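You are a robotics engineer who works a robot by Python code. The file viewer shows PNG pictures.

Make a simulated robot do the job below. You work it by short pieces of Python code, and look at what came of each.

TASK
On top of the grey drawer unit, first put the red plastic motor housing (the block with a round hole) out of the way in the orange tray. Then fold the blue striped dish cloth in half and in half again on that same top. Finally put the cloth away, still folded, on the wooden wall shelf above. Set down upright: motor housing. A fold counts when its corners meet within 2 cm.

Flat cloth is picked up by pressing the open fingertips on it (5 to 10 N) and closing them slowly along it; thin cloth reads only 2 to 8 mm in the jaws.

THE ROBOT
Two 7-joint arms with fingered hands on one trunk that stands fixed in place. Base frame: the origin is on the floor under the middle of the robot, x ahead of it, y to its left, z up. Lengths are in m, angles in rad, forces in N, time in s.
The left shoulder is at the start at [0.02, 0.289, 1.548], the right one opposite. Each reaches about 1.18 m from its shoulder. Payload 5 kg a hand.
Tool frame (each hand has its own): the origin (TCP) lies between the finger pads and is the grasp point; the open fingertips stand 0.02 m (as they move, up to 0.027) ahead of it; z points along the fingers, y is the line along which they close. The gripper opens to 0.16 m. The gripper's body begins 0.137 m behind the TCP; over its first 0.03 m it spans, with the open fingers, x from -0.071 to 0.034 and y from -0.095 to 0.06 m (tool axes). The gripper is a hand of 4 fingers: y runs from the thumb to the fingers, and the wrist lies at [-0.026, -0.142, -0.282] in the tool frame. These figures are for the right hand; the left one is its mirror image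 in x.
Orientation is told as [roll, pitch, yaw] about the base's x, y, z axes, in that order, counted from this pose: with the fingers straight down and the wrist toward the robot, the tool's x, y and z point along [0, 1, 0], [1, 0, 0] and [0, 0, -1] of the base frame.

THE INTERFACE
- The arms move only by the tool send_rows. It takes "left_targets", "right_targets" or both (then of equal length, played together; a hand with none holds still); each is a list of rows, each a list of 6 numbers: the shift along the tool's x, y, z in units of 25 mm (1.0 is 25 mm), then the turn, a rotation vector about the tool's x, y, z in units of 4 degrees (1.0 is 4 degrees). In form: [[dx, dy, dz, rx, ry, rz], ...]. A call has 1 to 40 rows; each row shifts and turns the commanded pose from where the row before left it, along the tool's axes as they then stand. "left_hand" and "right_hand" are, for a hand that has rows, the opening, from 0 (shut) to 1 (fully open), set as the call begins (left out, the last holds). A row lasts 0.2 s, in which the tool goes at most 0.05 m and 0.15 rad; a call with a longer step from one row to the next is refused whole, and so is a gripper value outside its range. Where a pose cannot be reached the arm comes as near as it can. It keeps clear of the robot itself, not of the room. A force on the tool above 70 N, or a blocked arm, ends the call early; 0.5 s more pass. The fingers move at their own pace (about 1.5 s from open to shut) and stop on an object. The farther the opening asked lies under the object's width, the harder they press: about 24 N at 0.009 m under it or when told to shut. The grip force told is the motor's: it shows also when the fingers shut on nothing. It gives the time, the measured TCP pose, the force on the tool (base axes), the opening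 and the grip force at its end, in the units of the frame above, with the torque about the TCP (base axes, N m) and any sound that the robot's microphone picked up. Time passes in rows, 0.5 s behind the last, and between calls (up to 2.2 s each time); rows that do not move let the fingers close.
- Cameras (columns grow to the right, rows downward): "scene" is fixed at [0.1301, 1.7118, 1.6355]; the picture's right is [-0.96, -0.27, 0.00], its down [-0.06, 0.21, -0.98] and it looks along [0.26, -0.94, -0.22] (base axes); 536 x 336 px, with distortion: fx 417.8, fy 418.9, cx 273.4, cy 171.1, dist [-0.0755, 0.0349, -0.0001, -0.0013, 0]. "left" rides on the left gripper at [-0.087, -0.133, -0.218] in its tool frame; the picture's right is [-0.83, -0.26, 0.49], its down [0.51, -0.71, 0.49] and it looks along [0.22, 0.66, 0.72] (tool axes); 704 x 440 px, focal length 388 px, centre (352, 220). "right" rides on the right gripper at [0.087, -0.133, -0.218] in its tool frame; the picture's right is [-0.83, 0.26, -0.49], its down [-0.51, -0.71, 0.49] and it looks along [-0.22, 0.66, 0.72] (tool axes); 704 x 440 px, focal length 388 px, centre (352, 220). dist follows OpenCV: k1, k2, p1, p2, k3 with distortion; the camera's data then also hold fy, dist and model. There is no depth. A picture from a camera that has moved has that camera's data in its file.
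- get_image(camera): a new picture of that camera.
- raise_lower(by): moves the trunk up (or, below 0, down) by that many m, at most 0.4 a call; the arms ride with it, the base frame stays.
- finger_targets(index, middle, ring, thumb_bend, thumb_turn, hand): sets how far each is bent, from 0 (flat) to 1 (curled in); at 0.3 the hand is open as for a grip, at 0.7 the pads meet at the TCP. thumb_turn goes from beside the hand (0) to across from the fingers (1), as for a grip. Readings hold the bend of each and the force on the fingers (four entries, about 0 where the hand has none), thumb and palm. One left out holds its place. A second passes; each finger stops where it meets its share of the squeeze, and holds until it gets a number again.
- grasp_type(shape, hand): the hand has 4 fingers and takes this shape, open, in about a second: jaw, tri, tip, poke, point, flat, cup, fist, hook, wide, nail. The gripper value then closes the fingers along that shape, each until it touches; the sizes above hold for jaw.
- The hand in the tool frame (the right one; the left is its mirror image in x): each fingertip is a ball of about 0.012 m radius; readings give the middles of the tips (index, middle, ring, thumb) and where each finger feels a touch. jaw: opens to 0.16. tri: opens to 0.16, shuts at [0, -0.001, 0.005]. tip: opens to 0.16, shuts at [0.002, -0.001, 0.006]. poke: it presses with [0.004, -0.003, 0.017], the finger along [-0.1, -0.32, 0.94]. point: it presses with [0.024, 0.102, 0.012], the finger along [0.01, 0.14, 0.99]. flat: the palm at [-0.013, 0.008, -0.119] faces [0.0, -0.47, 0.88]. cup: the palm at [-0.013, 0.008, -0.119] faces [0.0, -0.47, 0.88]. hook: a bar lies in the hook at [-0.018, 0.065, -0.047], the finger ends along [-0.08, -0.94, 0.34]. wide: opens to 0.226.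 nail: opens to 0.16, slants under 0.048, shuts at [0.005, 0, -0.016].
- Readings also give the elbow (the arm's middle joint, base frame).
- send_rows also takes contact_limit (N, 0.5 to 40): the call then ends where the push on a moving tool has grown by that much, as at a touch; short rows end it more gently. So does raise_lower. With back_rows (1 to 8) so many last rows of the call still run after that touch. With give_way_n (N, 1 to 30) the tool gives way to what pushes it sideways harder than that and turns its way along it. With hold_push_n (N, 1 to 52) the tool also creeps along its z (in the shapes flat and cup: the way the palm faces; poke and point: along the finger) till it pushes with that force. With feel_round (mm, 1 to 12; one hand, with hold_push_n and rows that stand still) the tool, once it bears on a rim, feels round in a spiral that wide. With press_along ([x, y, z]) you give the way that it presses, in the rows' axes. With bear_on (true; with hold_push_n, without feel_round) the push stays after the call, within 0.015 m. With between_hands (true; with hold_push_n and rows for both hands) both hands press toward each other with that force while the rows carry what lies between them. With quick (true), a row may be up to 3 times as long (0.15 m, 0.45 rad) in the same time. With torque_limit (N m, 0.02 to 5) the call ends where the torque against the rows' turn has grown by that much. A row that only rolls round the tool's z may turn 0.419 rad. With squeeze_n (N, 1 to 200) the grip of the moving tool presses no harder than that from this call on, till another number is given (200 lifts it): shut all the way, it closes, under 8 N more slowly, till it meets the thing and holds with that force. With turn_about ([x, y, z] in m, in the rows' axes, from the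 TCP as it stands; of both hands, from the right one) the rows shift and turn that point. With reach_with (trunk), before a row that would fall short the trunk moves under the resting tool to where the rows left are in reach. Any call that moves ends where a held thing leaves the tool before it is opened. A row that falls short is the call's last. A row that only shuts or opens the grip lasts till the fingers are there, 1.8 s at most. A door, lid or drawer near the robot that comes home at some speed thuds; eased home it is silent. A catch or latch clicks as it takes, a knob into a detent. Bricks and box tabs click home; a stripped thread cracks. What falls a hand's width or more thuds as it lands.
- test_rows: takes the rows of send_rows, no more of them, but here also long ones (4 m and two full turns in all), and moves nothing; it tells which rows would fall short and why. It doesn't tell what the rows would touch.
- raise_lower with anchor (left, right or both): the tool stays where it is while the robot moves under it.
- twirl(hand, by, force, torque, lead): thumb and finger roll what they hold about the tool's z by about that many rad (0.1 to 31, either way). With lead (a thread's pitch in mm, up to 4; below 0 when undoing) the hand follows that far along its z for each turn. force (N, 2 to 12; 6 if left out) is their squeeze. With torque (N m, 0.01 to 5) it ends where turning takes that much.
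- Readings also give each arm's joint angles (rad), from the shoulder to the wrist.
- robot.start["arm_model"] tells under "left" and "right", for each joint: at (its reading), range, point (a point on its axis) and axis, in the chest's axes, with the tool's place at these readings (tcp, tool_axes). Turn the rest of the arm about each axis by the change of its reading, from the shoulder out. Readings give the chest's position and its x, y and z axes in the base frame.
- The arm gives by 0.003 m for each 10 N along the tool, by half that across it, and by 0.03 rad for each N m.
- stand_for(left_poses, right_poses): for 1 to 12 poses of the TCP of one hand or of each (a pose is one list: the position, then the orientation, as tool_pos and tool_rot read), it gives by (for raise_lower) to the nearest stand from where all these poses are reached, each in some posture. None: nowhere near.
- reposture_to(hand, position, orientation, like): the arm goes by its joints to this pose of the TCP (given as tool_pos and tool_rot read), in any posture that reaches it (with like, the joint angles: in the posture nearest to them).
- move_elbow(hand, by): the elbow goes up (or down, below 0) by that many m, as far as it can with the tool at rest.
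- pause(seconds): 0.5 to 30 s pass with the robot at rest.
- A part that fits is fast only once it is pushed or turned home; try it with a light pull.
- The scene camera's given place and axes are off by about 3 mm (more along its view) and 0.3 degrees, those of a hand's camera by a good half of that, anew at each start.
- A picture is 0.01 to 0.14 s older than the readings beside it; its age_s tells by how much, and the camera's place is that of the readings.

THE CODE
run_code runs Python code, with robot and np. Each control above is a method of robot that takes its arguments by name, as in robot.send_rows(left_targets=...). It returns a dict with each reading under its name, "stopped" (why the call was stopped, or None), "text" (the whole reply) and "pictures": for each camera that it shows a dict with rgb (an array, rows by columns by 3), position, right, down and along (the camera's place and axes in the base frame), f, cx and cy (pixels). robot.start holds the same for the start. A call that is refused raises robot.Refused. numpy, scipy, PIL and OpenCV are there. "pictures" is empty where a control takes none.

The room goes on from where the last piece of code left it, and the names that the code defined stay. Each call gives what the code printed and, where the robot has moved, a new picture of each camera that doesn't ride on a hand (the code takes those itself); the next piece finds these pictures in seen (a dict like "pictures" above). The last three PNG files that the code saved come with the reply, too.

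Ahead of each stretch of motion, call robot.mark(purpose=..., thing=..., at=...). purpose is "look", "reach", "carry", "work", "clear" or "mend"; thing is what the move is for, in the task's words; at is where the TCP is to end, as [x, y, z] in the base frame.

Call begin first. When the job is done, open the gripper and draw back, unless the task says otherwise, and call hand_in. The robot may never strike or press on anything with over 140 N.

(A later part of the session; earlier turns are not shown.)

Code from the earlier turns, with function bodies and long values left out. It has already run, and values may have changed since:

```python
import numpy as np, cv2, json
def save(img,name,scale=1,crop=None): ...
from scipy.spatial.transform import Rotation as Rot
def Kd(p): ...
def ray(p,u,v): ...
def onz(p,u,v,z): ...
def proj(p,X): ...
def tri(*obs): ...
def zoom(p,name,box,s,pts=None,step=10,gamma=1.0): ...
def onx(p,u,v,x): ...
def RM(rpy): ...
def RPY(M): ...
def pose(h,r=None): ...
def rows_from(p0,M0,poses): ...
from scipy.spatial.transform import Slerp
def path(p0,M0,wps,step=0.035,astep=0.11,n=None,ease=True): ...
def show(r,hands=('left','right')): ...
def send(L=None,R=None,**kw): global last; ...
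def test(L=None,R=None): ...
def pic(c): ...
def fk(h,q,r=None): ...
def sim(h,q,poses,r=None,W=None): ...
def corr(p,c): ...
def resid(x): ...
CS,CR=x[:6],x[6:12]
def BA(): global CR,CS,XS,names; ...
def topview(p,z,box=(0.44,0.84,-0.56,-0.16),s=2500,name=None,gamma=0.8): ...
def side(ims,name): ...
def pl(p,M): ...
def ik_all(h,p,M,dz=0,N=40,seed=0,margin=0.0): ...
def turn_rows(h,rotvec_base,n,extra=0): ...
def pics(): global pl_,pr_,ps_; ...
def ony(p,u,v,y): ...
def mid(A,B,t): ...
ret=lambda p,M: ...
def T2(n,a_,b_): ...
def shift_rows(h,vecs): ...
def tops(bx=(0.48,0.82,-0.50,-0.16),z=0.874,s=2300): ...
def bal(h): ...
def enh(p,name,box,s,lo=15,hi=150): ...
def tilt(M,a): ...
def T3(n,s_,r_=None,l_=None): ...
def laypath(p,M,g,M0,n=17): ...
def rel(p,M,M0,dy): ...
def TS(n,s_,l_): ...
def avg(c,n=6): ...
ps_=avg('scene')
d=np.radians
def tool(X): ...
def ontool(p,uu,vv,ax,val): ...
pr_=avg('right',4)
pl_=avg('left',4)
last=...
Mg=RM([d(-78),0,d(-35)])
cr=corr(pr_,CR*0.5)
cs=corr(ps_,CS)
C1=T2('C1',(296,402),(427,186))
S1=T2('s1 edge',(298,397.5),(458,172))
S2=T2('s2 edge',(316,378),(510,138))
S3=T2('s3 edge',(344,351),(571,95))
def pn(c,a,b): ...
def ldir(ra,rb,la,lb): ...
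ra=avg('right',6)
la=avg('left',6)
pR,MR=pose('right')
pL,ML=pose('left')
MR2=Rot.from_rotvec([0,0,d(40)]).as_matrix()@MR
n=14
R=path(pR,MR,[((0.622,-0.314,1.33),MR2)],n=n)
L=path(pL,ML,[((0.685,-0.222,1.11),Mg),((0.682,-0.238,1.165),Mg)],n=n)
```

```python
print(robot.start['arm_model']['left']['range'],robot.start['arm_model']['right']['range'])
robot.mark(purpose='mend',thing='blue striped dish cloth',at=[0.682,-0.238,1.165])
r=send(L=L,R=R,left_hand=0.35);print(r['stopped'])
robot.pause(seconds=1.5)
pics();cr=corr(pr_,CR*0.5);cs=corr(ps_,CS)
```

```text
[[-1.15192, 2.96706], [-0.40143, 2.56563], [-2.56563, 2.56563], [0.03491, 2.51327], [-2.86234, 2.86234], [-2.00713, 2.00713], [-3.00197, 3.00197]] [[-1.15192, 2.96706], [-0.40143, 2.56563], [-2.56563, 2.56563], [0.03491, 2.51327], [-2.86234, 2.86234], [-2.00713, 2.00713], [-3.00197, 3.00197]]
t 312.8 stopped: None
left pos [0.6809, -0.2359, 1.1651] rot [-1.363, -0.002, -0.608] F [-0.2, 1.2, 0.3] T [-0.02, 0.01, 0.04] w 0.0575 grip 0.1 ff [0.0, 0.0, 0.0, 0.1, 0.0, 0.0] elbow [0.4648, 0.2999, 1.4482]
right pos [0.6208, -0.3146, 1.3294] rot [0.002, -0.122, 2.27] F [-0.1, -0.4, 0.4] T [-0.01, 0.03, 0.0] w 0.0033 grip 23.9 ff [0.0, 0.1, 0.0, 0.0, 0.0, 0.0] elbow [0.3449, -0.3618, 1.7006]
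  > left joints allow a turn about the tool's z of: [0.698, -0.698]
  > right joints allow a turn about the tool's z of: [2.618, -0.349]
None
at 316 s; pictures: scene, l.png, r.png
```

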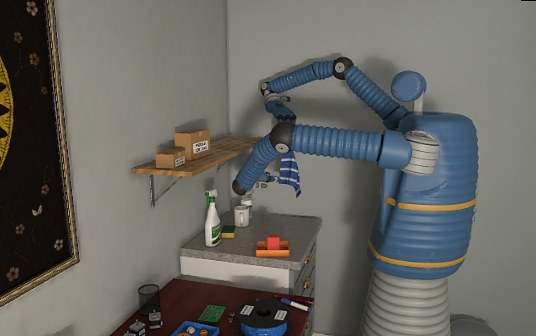

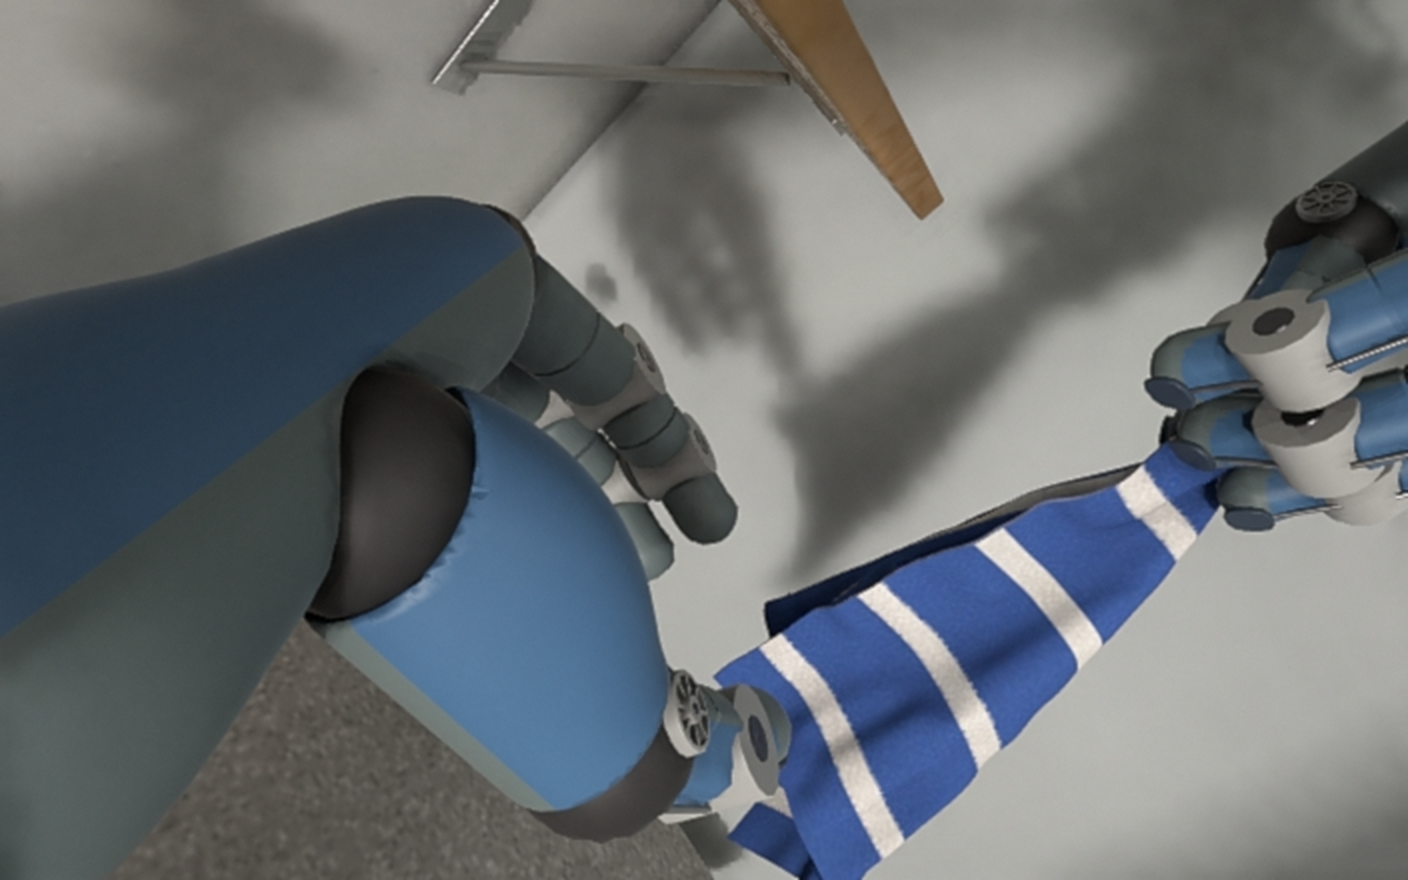

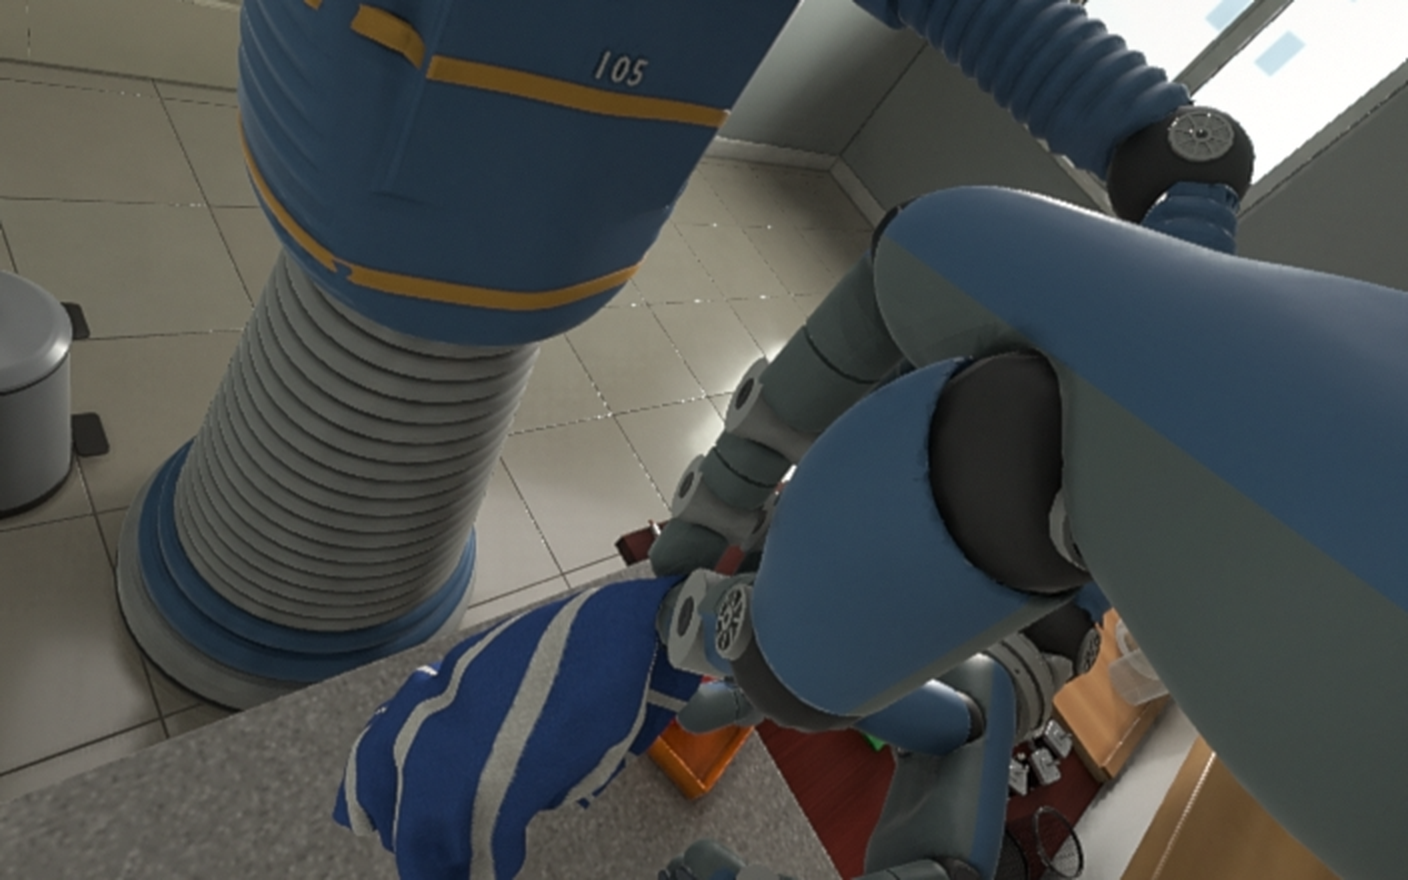

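```python
pics();cr=corr(pr_,CR*0.5);cs=corr(ps_,CS)
zoom(pr_,'a.png',(230,325,370,440),8,gamma=0.7,step=5)
zoom(pl_,'b.png',(330,200,620,440),4,gamma=0.7)
pL,ML=pose('left')
C1=T2('C1',(293,404),(358,338));print(ML.T@(C1-pL))
```

```text
C1 [ 0.6566 -0.2814  1.1276] [0.0004, 0.0004]
[0.0261 0.006  0.0579]
at 320 s; pictures: r.png, a.png, b.png
```

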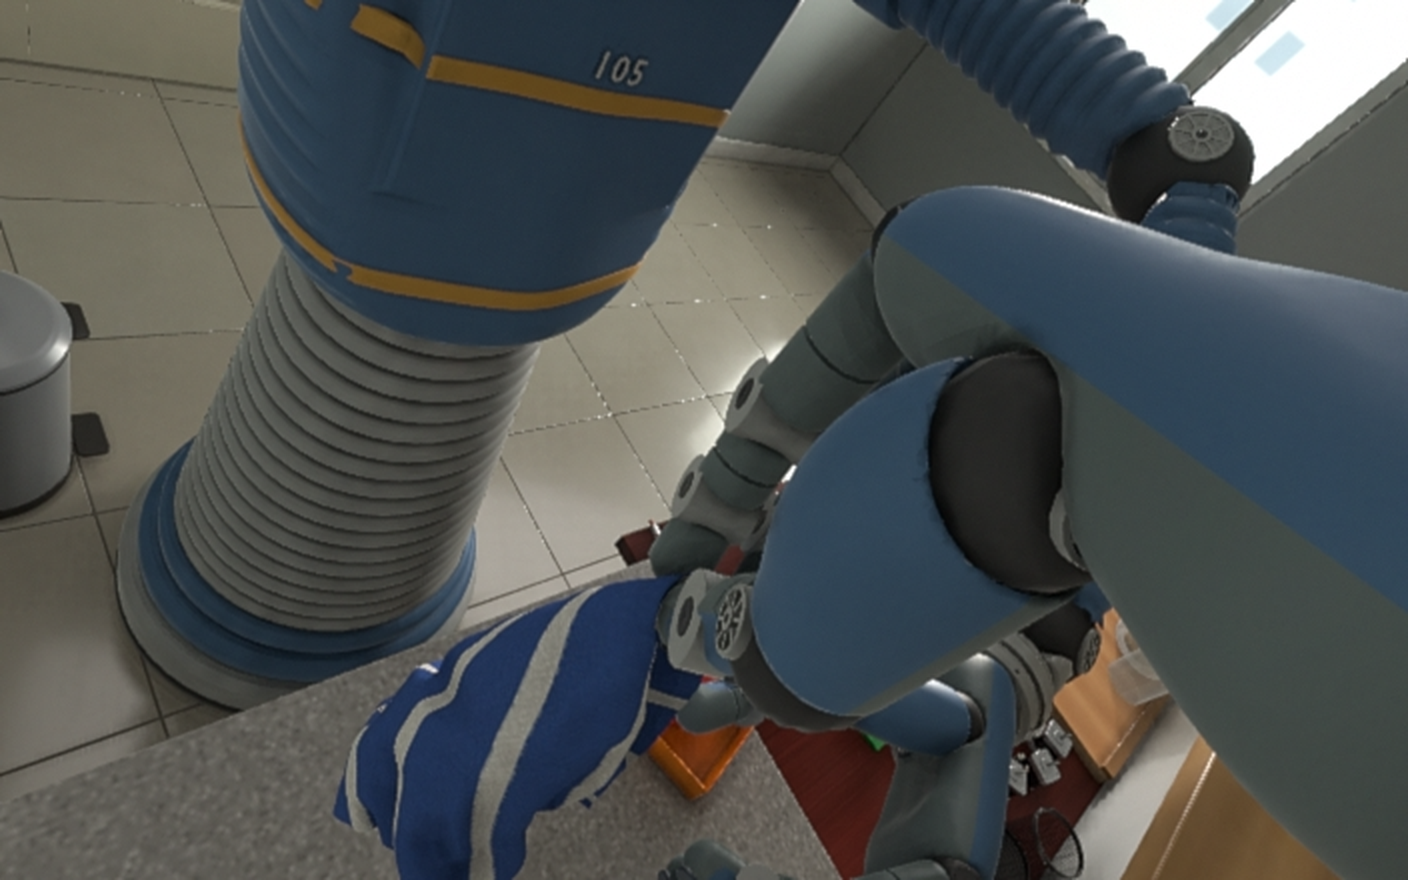

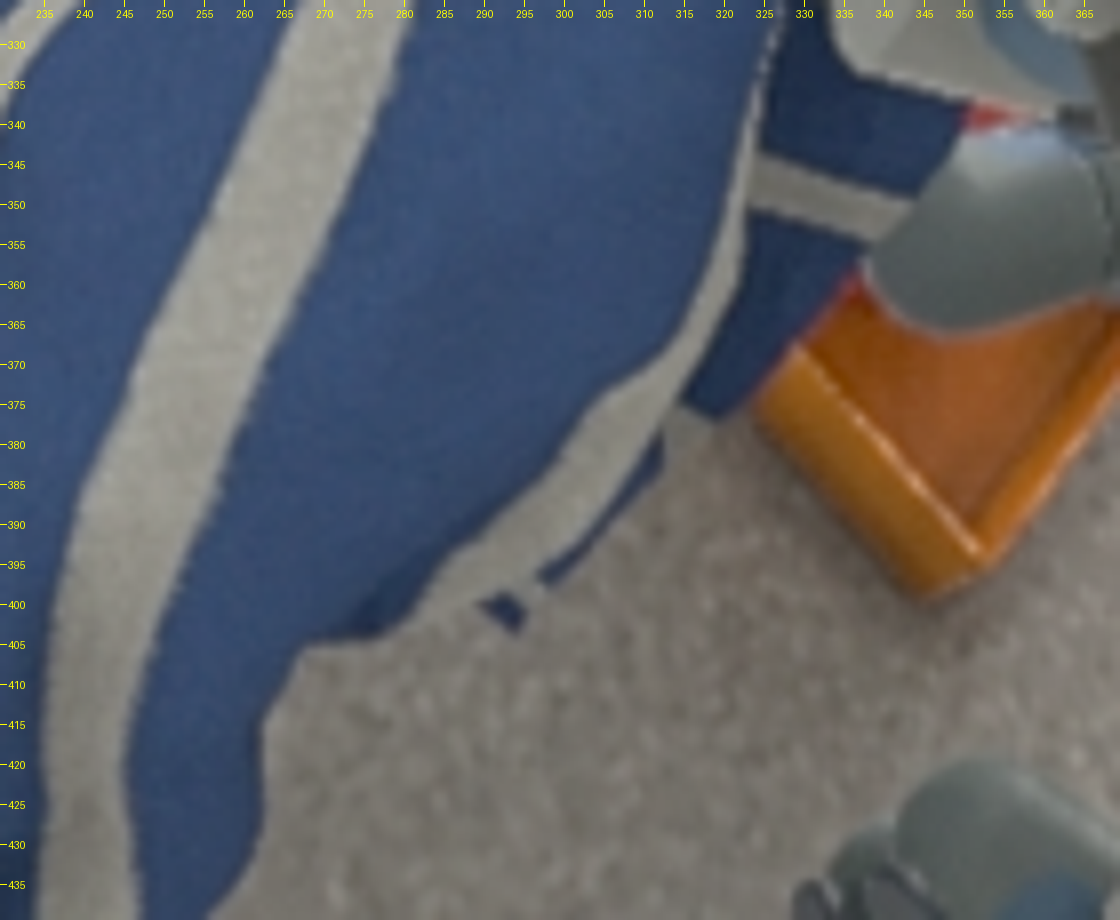

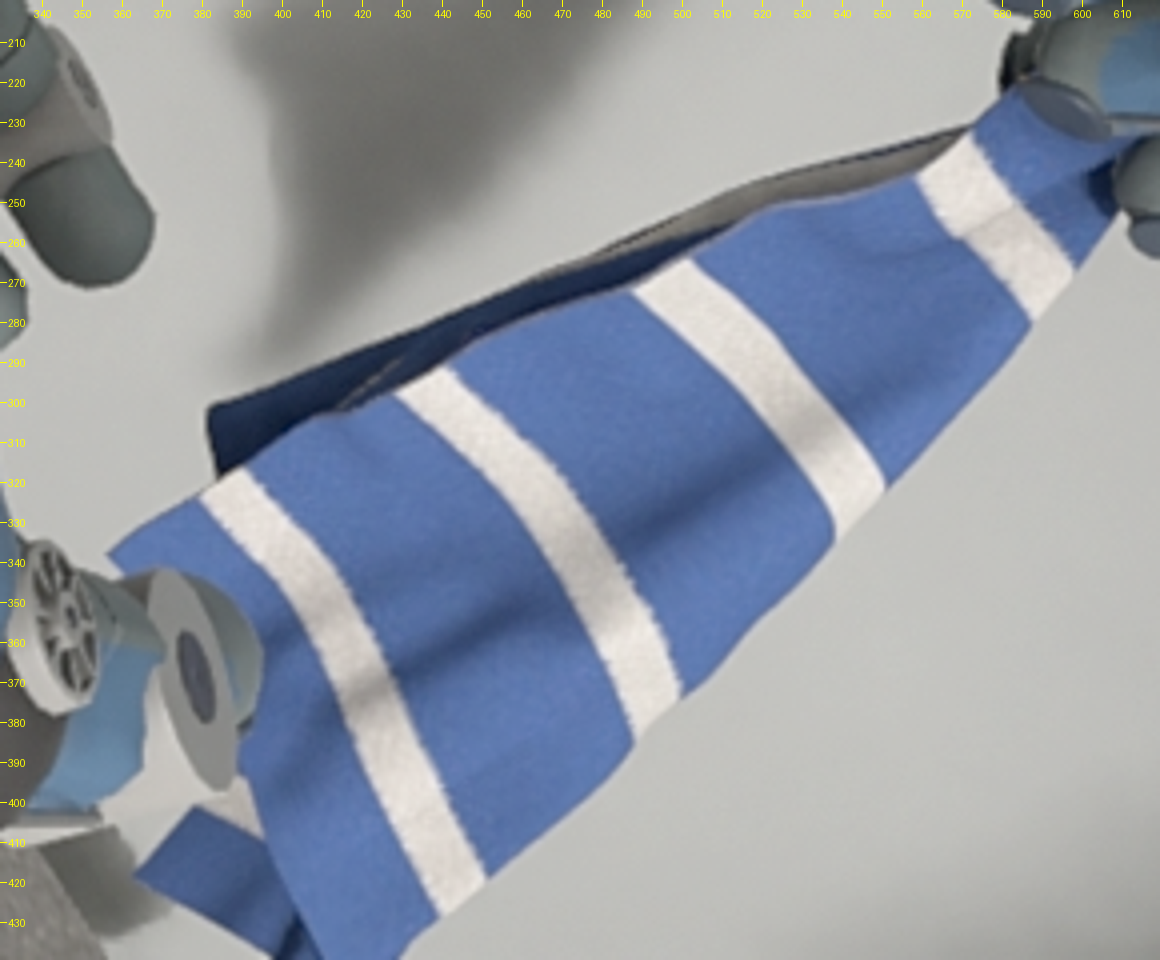

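```python
for z in (1.10,1.11,1.12,1.13):
    X=onz(pl_,381,301,z);print(z,X.round(3),(ML.T@(X-pL)).round(3),proj(cr,X).round(0),np.linalg.norm(X-pose('right')[0]).round(3))
S1=T2('s1',(296,399),(385,320));print(ML.T@(S1-pL))
S2=T2('s2',(315,380),(435,294));print(ML.T@(S2-pL))
for uv in [(400,345),(415,370),(430,400),(444,424)]:
    print(uv,[(ML.T@(onz(pl_,*uv,z)-pL)).round(3) for z in (1.15,1.14,1.13)])
```

```text
1.1 [ 0.662 -0.418  1.1  ] [0.031 0.088 0.17 ] [[154. 500.]] 0.255
1.11 [ 0.663 -0.396  1.11 ] [0.025 0.077 0.15 ] [[182. 483.]] 0.238
1.12 [ 0.665 -0.375  1.12 ] [0.019 0.066 0.13 ] [[210. 467.]] 0.222
1.13 [ 0.666 -0.353  1.13 ] [0.013 0.055 0.11 ] [[236. 452.]] 0.208
s1 [ 0.655  -0.2896  1.1527] [0.0002, 0.0002]
[-0.      0.0093  0.0601]
s2 [ 0.6502 -0.2897  1.1997] [0.0002, 0.0002]
[-0.0465  0.0056  0.0532]
(400, 345) [array([-0.   , -0.008,  0.074]), array([0.006, 0.   , 0.095]), array([0.012, 0.009, 0.115])]
(415, 370) [array([-0.002, -0.028,  0.083]), array([ 0.004, -0.021,  0.104]), array([ 0.01 , -0.014,  0.125])]
(430, 400) [array([-0.003, -0.051,  0.088]), array([ 0.002, -0.045,  0.109]), array([ 0.008, -0.04 ,  0.131])]
(444, 424) [array([-0.005, -0.068,  0.095]), array([ 0.001, -0.064,  0.117]), array([ 0.007, -0.059,  0.138])]
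at 320 s; pictures: none, as the robot has not moved
```

```python
g=pL+ML@np.array([0.002,0.003,0.077])
robot.mark(purpose='reach',thing='blue striped dish cloth',at=g.round(3).tolist())
L=path(pL,ML,[(g,ML)],n=7)
r=send(L=L,left_hand=0.25);print(r['stopped'])
pics();cr=corr(pr_,CR*0.5);cs=corr(ps_,CS)
```

```text
t 322.1 stopped: None
left pos [0.641, -0.3006, 1.1475] rot [-1.365, -0.001, -0.61] F [0.8, -0.4, -0.6] T [0.0, 0.02, 0.05] w 0.039 grip 0.0 ff [0.0, 0.0, 0.0, 0.1, 0.0, 0.0] elbow [0.4644, 0.2706, 1.435]
  > left joints allow a turn about the tool's z of: [0.873, -0.698]
None
at 324 s; pictures: scene, l.png, r.png
```

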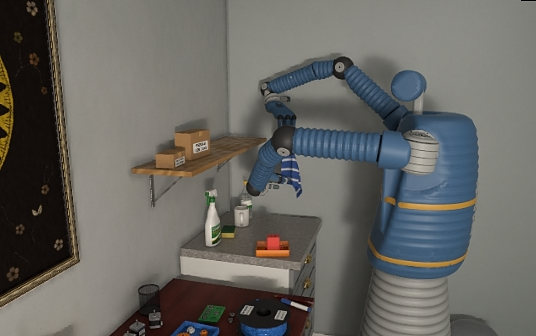

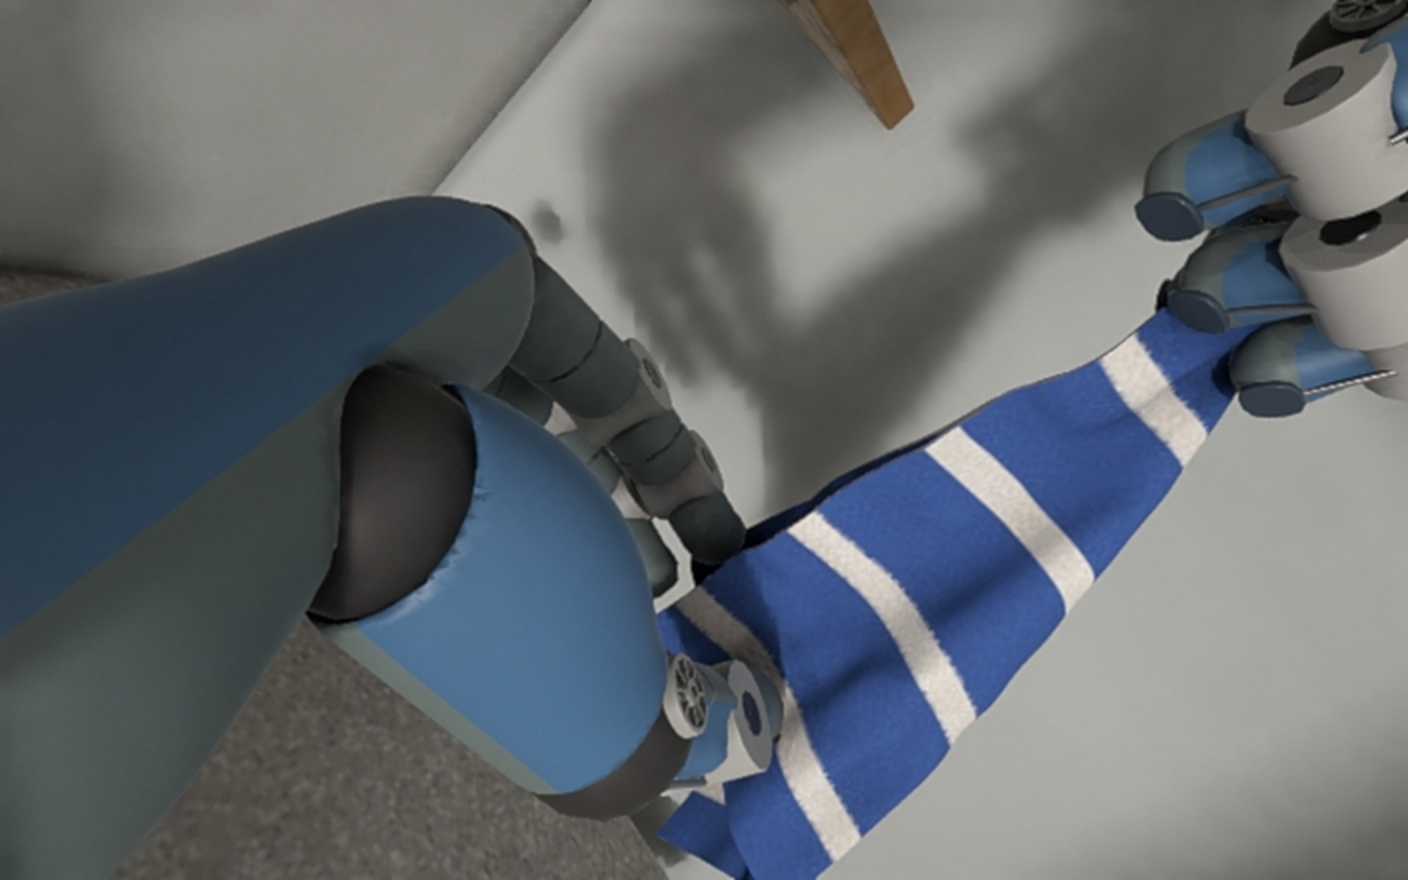

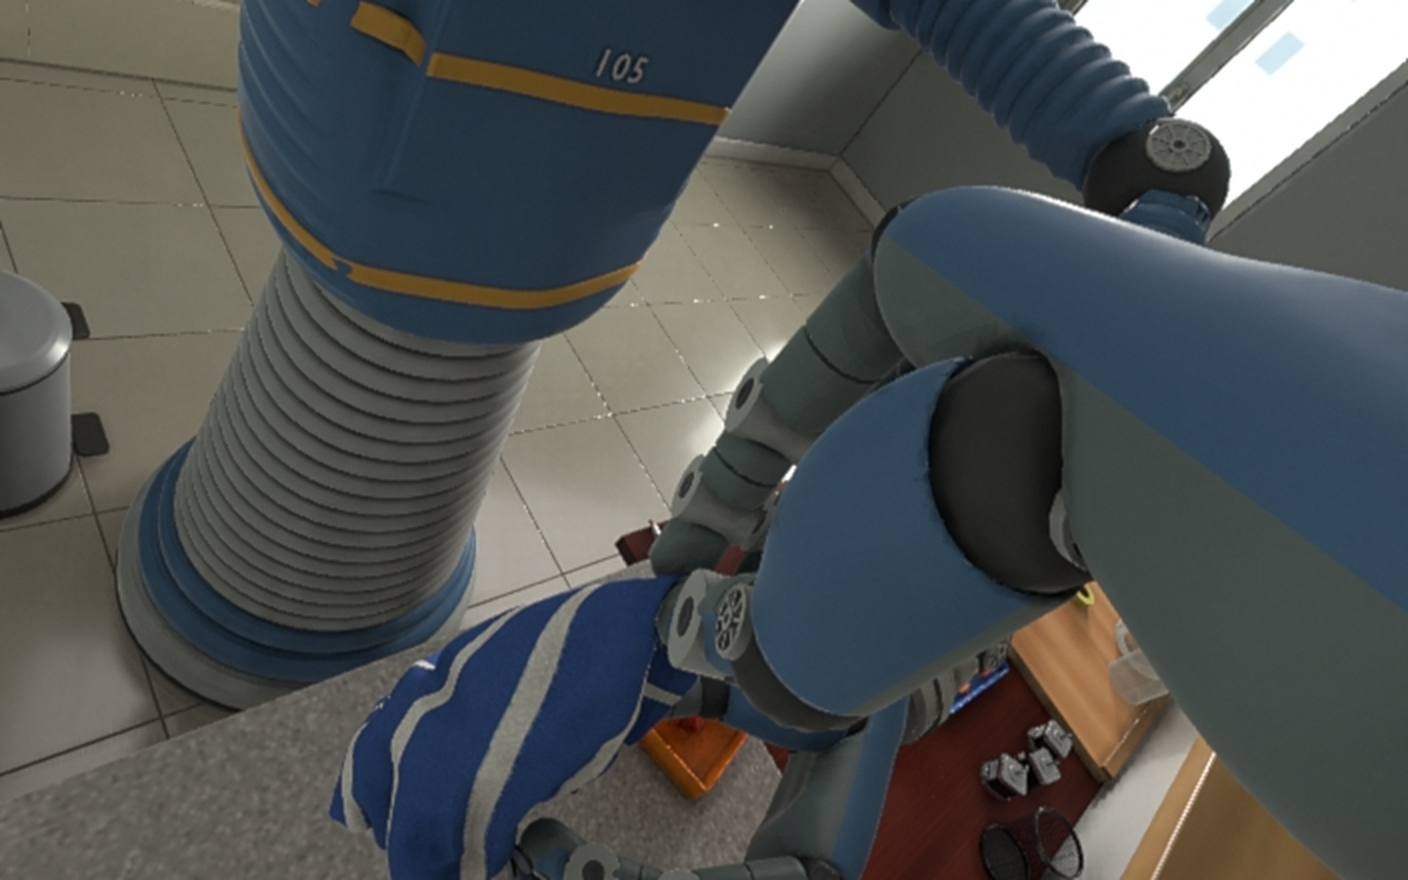

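```python
pL,ML=pose('left')
def ontool(c,h,u,v_,ax,val):
    p,M=pose(h);o,r_=ray(c,u,v_);o=M.T@(o-p);r_=M.T@r_;return (o+r_*(val-o[ax])/r_[ax]).round(4)
for uv in [(343,298),(403,261),(472,219)]:
    print(uv,[ontool(pl_,'left',*uv,1,y) for y in (0.0,0.006,0.012)])
r=send(L=[(pL,ML)]*3,left_hand=0.0);print(r['stopped'],r['left_fingertips'])
pics()
```

```text
(343, 298) [array([ 0.0002,  0.    , -0.011 ]), array([ 0.0041,  0.006 , -0.0016]), array([0.008 , 0.012 , 0.0077])]
(403, 261) [array([-0.0472,  0.    , -0.0143]), array([-0.0454,  0.006 , -0.0051]), array([-0.0436,  0.012 ,  0.0041])]
(472, 219) [array([-0.0959,  0.    , -0.0173]), array([-0.0963,  0.006 , -0.0082]), array([-0.0968,  0.012 ,  0.0009])]
t 327.5 stopped: None
left pos [0.641, -0.3003, 1.1475] rot [-1.365, -0.001, -0.61] F [0.4, 0.1, 0.4] T [-0.02, -0.03, -0.03] w 0.0057 grip 0.1 ff [0.0, 0.0, 0.0, 0.0, 0.0, 0.1] elbow [0.4644, 0.2706, 1.435]
  > left joints allow a turn about the tool's z of: [0.873, -0.698]
None [[-0.01, 0.0109, 0.0061], [0.019, 0.016, 0.0063], [0.0483, 0.0172, 0.0018], [0.0011, -0.0186, 0.0048]]
at 329 s; pictures: scene, l.png, r.png
```

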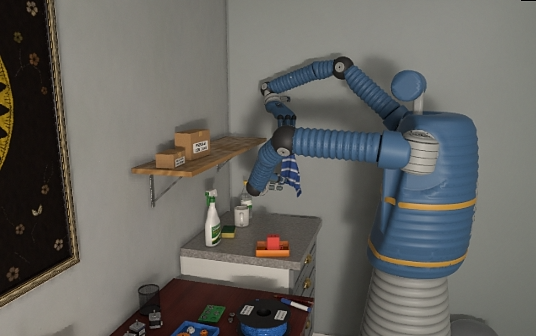

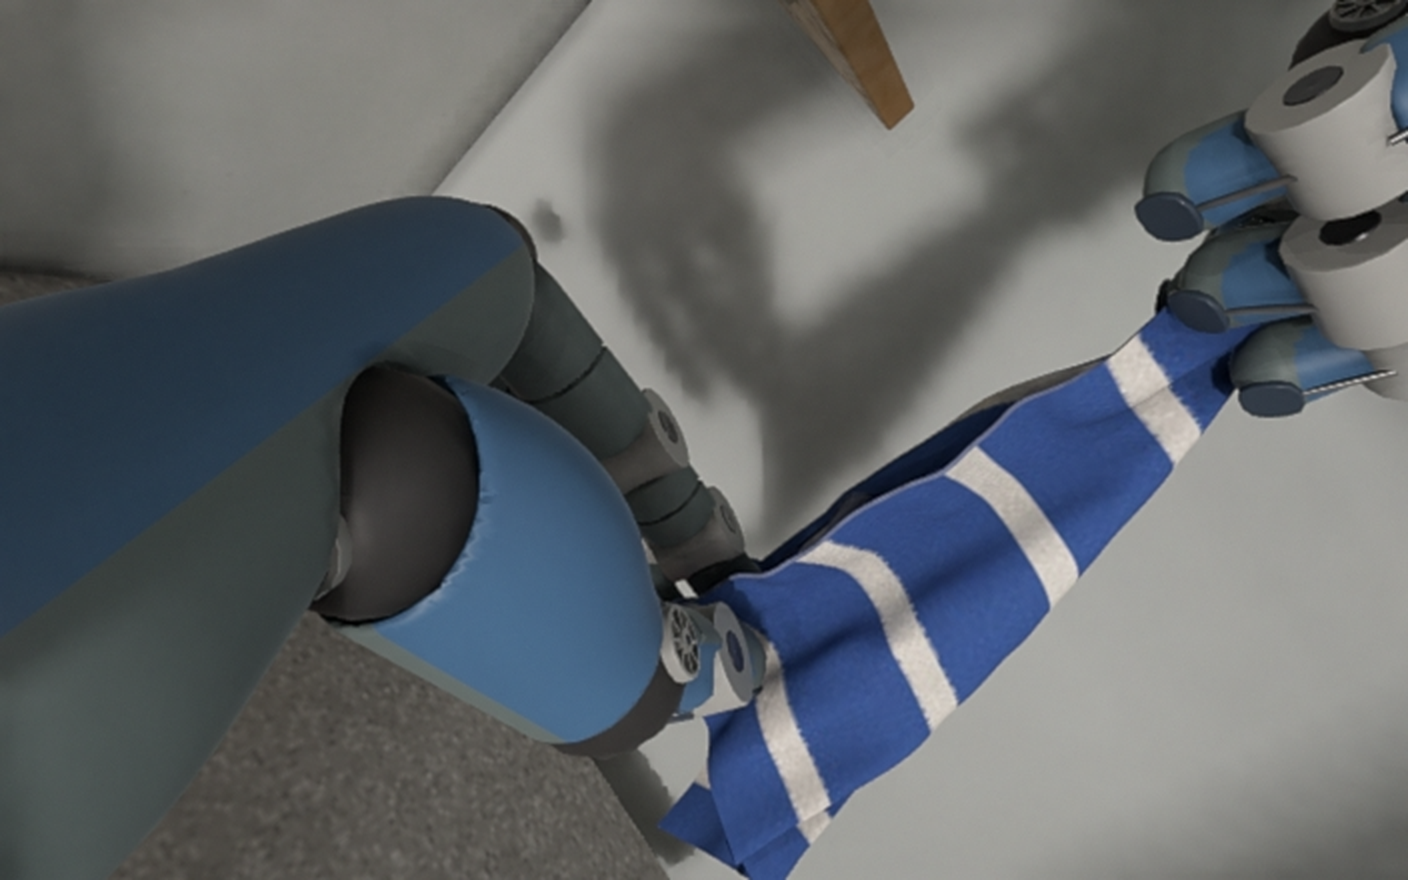

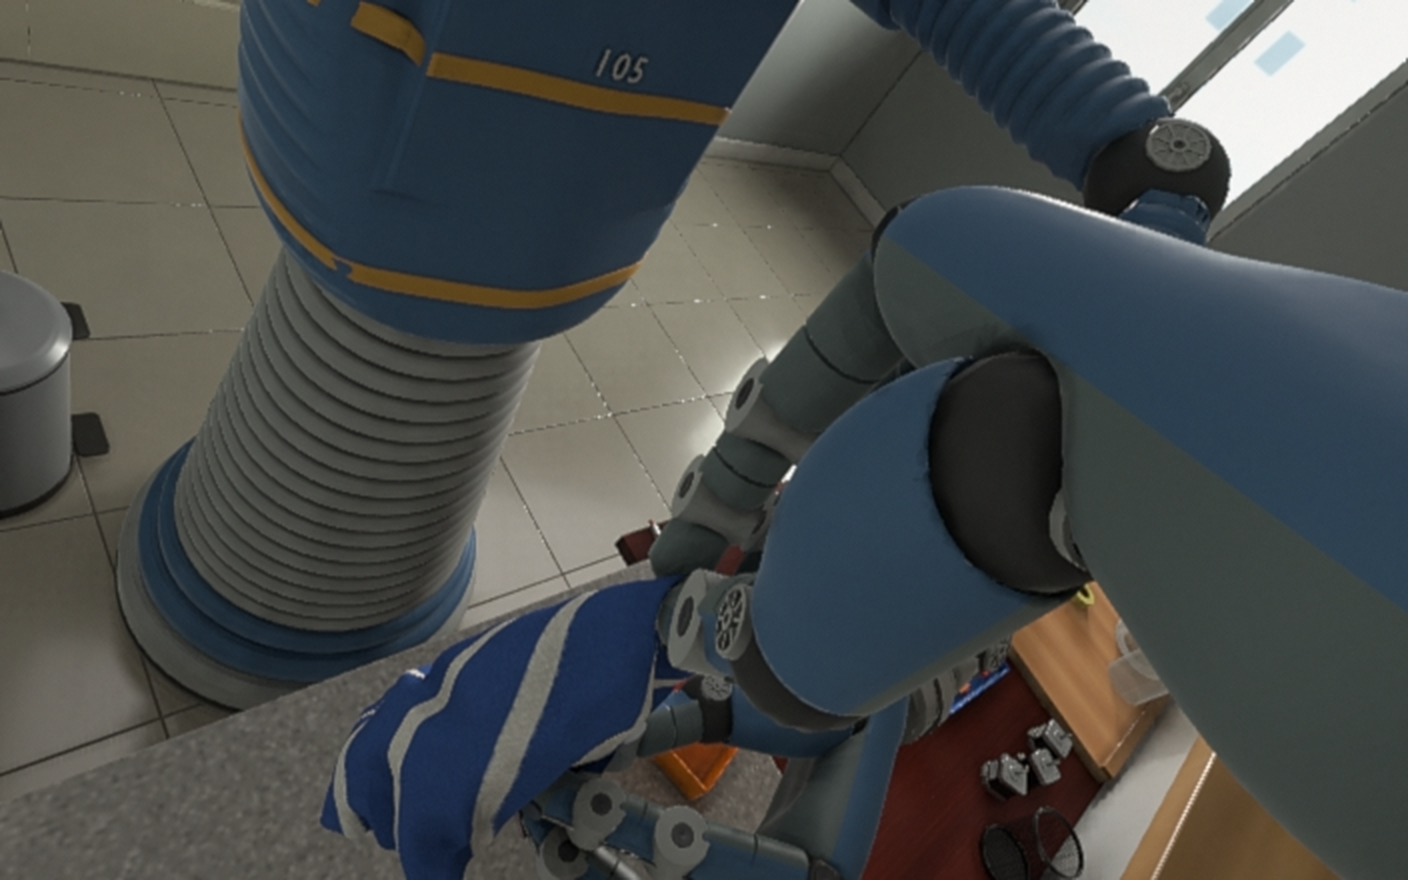

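```python
last=robot.pause(seconds=0.5);show(last,['left','right']);print(last['left_fingertips'])
pR,MR=pose('right');pL,ML=pose('left')
MLe=RM([d(-12),0,d(-10)]);MRe=Rot.from_rotvec([0,0,d(-20)]).as_matrix()@MR
n=20
w=np.ones(n);w[0]=w[-1]=0.3;w[1]=w[-2]=0.65;s=np.cumsum(w)/w.sum()
rel0=pL-pR;rel1=np.array([0,0.172,0.025])
ang=np.arccos(rel0@rel1/np.linalg.norm(rel0)/np.linalg.norm(rel1));ax=np.cross(rel0,rel1);ax/=np.linalg.norm(ax)
pRe=np.array([0.60,-0.255,1.305])
slL=Slerp([0,1],Rot.from_matrix([ML,MLe]));slR=Slerp([0,1],Rot.from_matrix([MR,MRe]))
L=[];R=[]
for x in s:
    x=min(x,1)
    q=pR+(pRe-pR)*x
    rad=np.linalg.norm(rel0)+(np.linalg.norm(rel1)-np.linalg.norm(rel0))*min(1,3*x)
    L.append((q+Rot.from_rotvec(ax*ang*x).apply(rel0/np.linalg.norm(rel0))*rad,slL(x).as_matrix()));R.append((q,slR(x).as_matrix()))
test(L=L,R=R)
for h,P in (('left',L),('right',R)):
    o=sim(h,last[h+'_joint angles'],P)
    for k in (6,12,19):print(h,P[k][0].round(3),o[k][0].round(2),o[k][1].round(3))
def handpts(h,p,M):
    sg=1 if h=='right' else -1
    P=[]
    for x in (-0.08,-0.02,0.039):
        for y,z in ((0.03,0),(-0.03,0),(0.075,-0.07),(-0.075,-0.07),(0.06,-0.14),(-0.095,-0.14),(-0.03,-0.2),(-0.12,-0.2),(-0.1,-0.29),(-0.18,-0.29)):
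            P.append((sg*x,y,z))
    P+= [(sg*0.105,-0.133,-0.218),(sg*0.087,-0.15,-0.218),(sg*0.087,-0.115,-0.218),(sg*0.087,-0.133,-0.24),(sg*0.087,-0.133,-0.2)]
    return p+np.array(P)@M.T
def gap(L,R):
    return [round(float(np.min(np.linalg.norm(handpts('left',*a)[:,None]-handpts('right',*b)[None],axis=2))),3) for a,b in zip(L,R)]
print(gap(L,R))
```

```text
t 332.2 stopped: None
left pos [0.641, -0.3003, 1.1475] rot [-1.365, -0.001, -0.61] F [0.0, 0.1, 0.7] T [0.03, 0.0, 0.01] w 0.0001 grip 24.1 ff [0.0, 0.0, 0.0, 0.0, 0.0, 0.0] elbow [0.4644, 0.2706, 1.435]
right pos [0.6209, -0.3147, 1.3293] rot [0.002, -0.122, 2.27] F [-0.7, 0.1, -0.7] T [-0.04, 0.02, 0.01] w 0.0033 grip 24.0 ff [0.0, 0.0, 0.0, 0.0, 0.0, 0.0] elbow [0.347, -0.3614, 1.7039]
[[-0.0107, 0.0087, 0.0073], [0.0208, 0.0048, 0.0051], [0.0478, 0.0055, 0.0006], [0.0009, -0.0117, 0.0054]]
every row is in reach
left fingertips at the last pose, as now bent (base frame): [[0.607, -0.097, 1.324], [0.609, -0.065, 1.321], [0.614, -0.038, 1.319], [0.589, -0.081, 1.325]]
right fingertips at the last pose, as now bent (base frame): [[0.585, -0.246, 1.3], [0.615, -0.239, 1.302], [0.643, -0.231, 1.306], [0.603, -0.263, 1.302]]
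left [ 0.631 -0.194  1.181] [ 2.04  0.19  0.7   1.64 -1.95  0.33  2.  ] [0.43 0.35 1.58]
left [ 0.617 -0.115  1.246] [ 2.51  0.05  0.5   1.87 -1.96  0.17  2.2 ] [0.31  0.294 1.748]
left [ 0.6   -0.083  1.33 ] [ 3.01 -0.49  0.26  1.89 -2.09  0.45  2.69] [0.107 0.07  1.787]
right [ 0.614 -0.295  1.321] [ 2.41  0.15 -0.11  1.21 -2.64  1.74  0.76] [ 0.344 -0.36   1.708]
right [ 0.607 -0.275  1.313] [ 2.46  0.14 -0.12  1.32 -2.58  1.63  0.81] [ 0.329 -0.354  1.724]
right [ 0.6   -0.255  1.305] [ 2.5   0.12 -0.13  1.43 -2.51  1.52  0.86] [ 0.314 -0.347  1.739]
[0.129, 0.124, 0.119, 0.114, 0.11, 0.107, 0.098, 0.091, 0.086, 0.083, 0.081, 0.082, 0.081, 0.08, 0.074, 0.065, 0.059, 0.055, 0.054, 0.055]
at 333 s; pictures: scene
```

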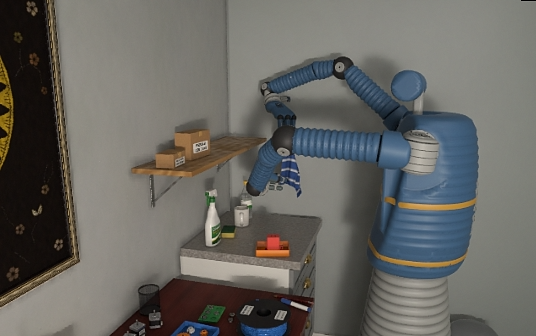

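```python
MLe=RM([d(-18),-0.2,d(-10)]);MRe=Rot.from_rotvec([0,0,d(-25)]).as_matrix()@MR
rel1=np.array([0.01,0.173,0.025]);pRe=np.array([0.625,-0.295,1.235])
ang=np.arccos(rel0@rel1/np.linalg.norm(rel0)/np.linalg.norm(rel1));ax=np.cross(rel0,rel1);ax/=np.linalg.norm(ax)
slL=Slerp([0,1],Rot.from_matrix([ML,MLe]));slR=Slerp([0,1],Rot.from_matrix([MR,MRe]))
n=18
w=np.ones(n);w[0]=w[-1]=0.3;w[1]=w[-2]=0.65;s=np.cumsum(w)/w.sum()
L=[];R=[]
for x in s:
    x=min(x,1)
    q=pR+(pRe-pR)*np.array([x,x,x**1.5])
    rad=np.linalg.norm(rel0)+(np.linalg.norm(rel1)-np.linalg.norm(rel0))*min(1,3*x)
    L.append((q+Rot.from_rotvec(ax*ang*x).apply(rel0/np.linalg.norm(rel0))*rad,slL(x).as_matrix()));R.append((q,slR(x).as_matrix()))
test(L=L,R=R)
for h,P in (('left',L),('right',R)):
    o=sim(h,last[h+'_joint angles'],P)
    for k in (6,12,17):print(h,P[k][0].round(3),o[k][0].round(2),o[k][1].round(3))
print(gap(L,R))
for h,P in (('left',L),('right',R)):
    A=np.vstack([handpts(h,*a) for a in P]);m=(A[:,2]>1.27)&(A[:,2]<1.35);print(h,A[m,0].max().round(3))
pics()
```

```text
every row is in reach
left fingertips at the last pose, as now bent (base frame): [[0.643, -0.136, 1.258], [0.646, -0.106, 1.25], [0.651, -0.079, 1.246], [0.625, -0.121, 1.253]]
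right fingertips at the last pose, as now bent (base frame): [[0.611, -0.284, 1.231], [0.641, -0.28, 1.232], [0.67, -0.275, 1.236], [0.627, -0.303, 1.232]]
left [ 0.645 -0.196  1.174] [ 1.92  0.29  0.86  1.66 -1.84  0.17  1.72] [0.439 0.39  1.533]
left [ 0.641 -0.132  1.223] [ 1.87  0.49  1.28  1.93 -2.14 -0.65  1.75] [0.417 0.47  1.516]
left [ 0.635 -0.122  1.26 ] [ 2.03  0.37  1.28  2.   -2.15 -0.97  1.84] [0.41  0.42  1.586]
right [ 0.622 -0.307  1.308] [ 2.38  0.17 -0.12  1.2  -2.63  1.71  0.77] [ 0.349 -0.369  1.7  ]
right [ 0.624 -0.3    1.268] [ 2.4   0.18 -0.15  1.32 -2.56  1.55  0.81] [ 0.345 -0.373  1.703]
right [ 0.625 -0.295  1.235] [ 2.39  0.18 -0.16  1.4  -2.5   1.44  0.83] [ 0.346 -0.376  1.702]
[0.128, 0.123, 0.117, 0.113, 0.111, 0.101, 0.093, 0.089, 0.088, 0.087, 0.083, 0.081, 0.081, 0.074, 0.07, 0.071, 0.069, 0.066]
left 0.741
right 0.732
at 338 s; pictures: scene, l.png, r.png
```

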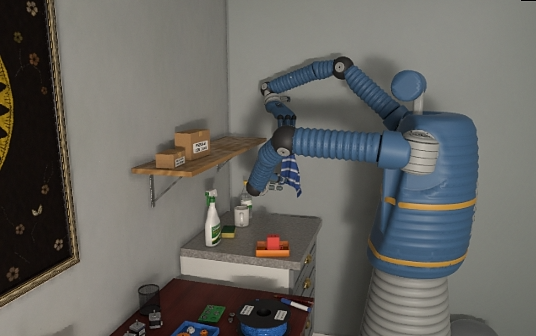

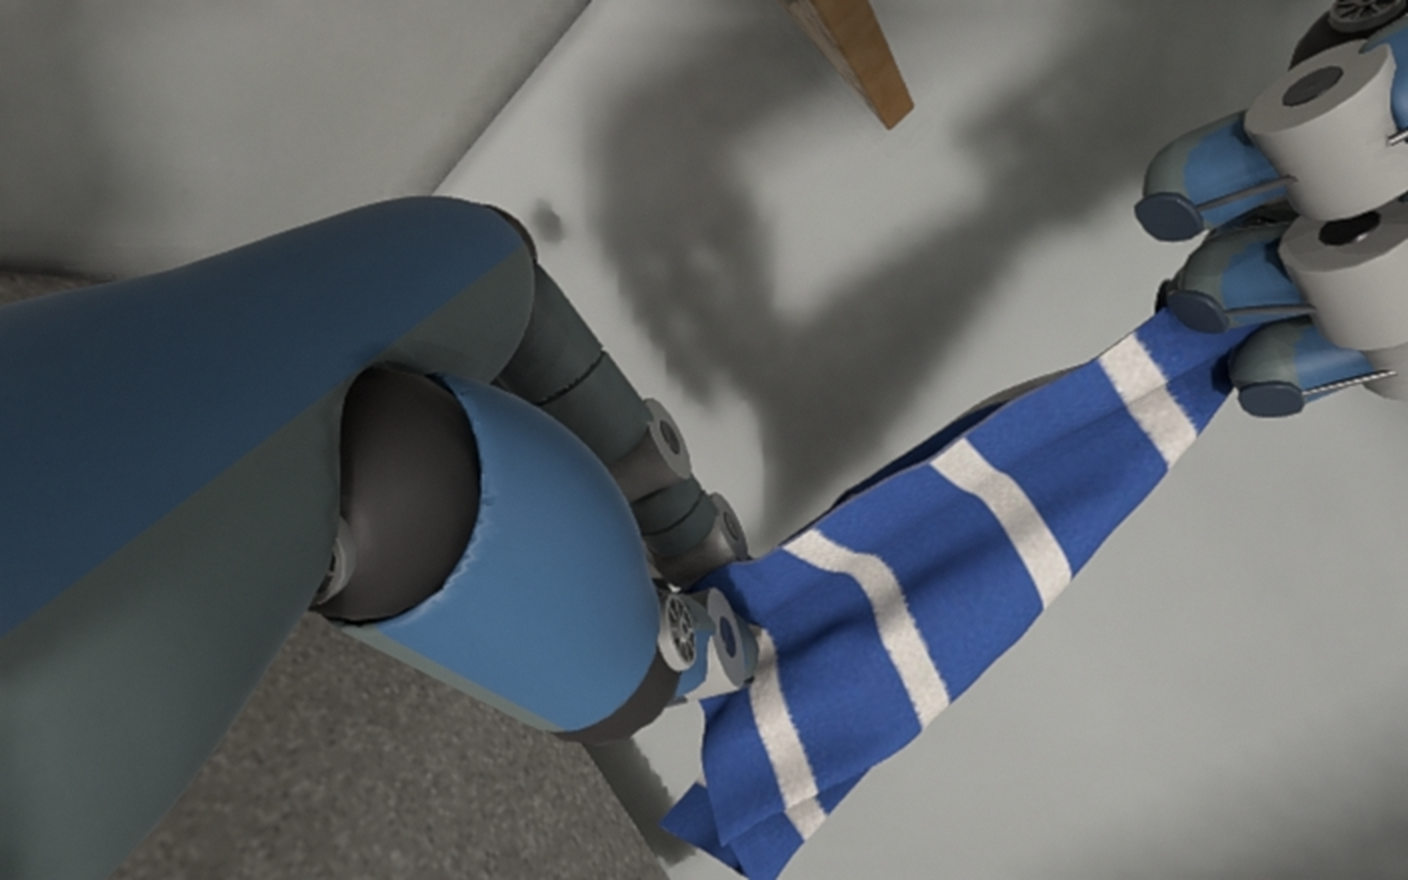

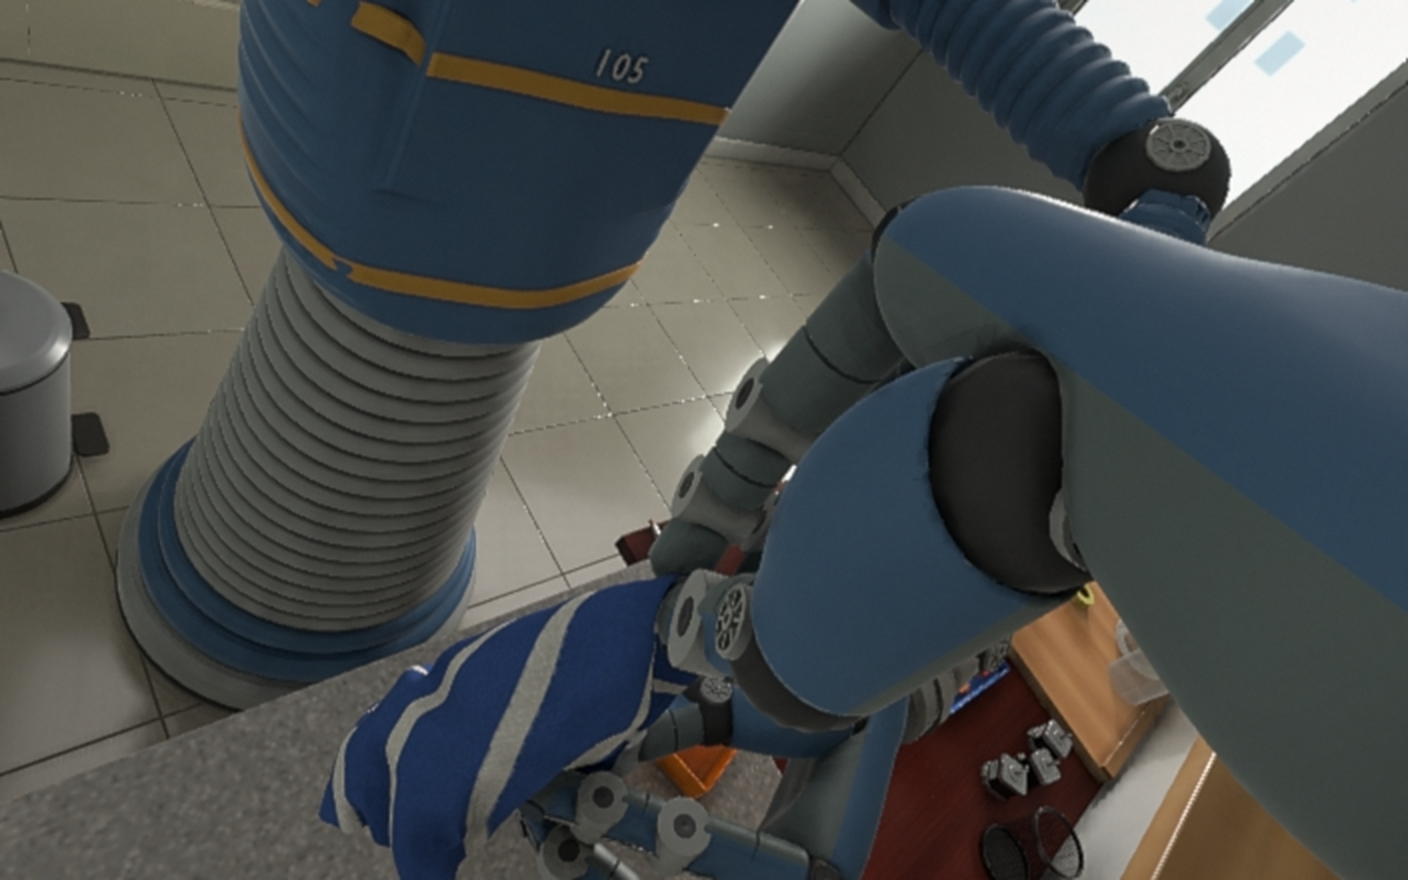

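```python
robot.mark(purpose='mend',thing='blue striped dish cloth',at=L[-1][0].round(3).tolist())
r=send(L=L,R=R);print(r['stopped'],r['left_joint angles'])
pics();cr=corr(pr_,CR*0.5);cs=corr(ps_,CS)
zoom(ps_,'s.png',(220,40,380,260),5)
```

```text
t 342.0 stopped: None
left pos [0.6354, -0.1217, 1.2586] rot [-0.312, -0.201, -0.173] F [-0.5, -3.7, -1.6] T [0.06, 0.03, 0.0] w 0.0001 grip 24.1 ff [0.1, 0.0, 0.0, 0.1, 0.0, 0.0] elbow [0.3974, 0.4161, 1.6081]
right pos [0.6249, -0.2932, 1.235] rot [-0.004, -0.122, 1.842] F [0.5, 3.6, 1.2] T [0.1, 0.0, 0.02] w 0.0035 grip 23.8 ff [0.0, 0.0, 0.1, 0.0, 0.0, 0.0] elbow [0.3377, -0.3545, 1.7097]
  > left joints allow a turn about the tool's z of: [3.316, -2.618]
  > right joints allow a turn about the tool's z of: [2.094, -1.745]
None [2.108, 0.358, 1.218, 2.019, -2.138, -0.934, 1.895]
at 344 s; pictures: scene, l.png, r.png, s.png
```

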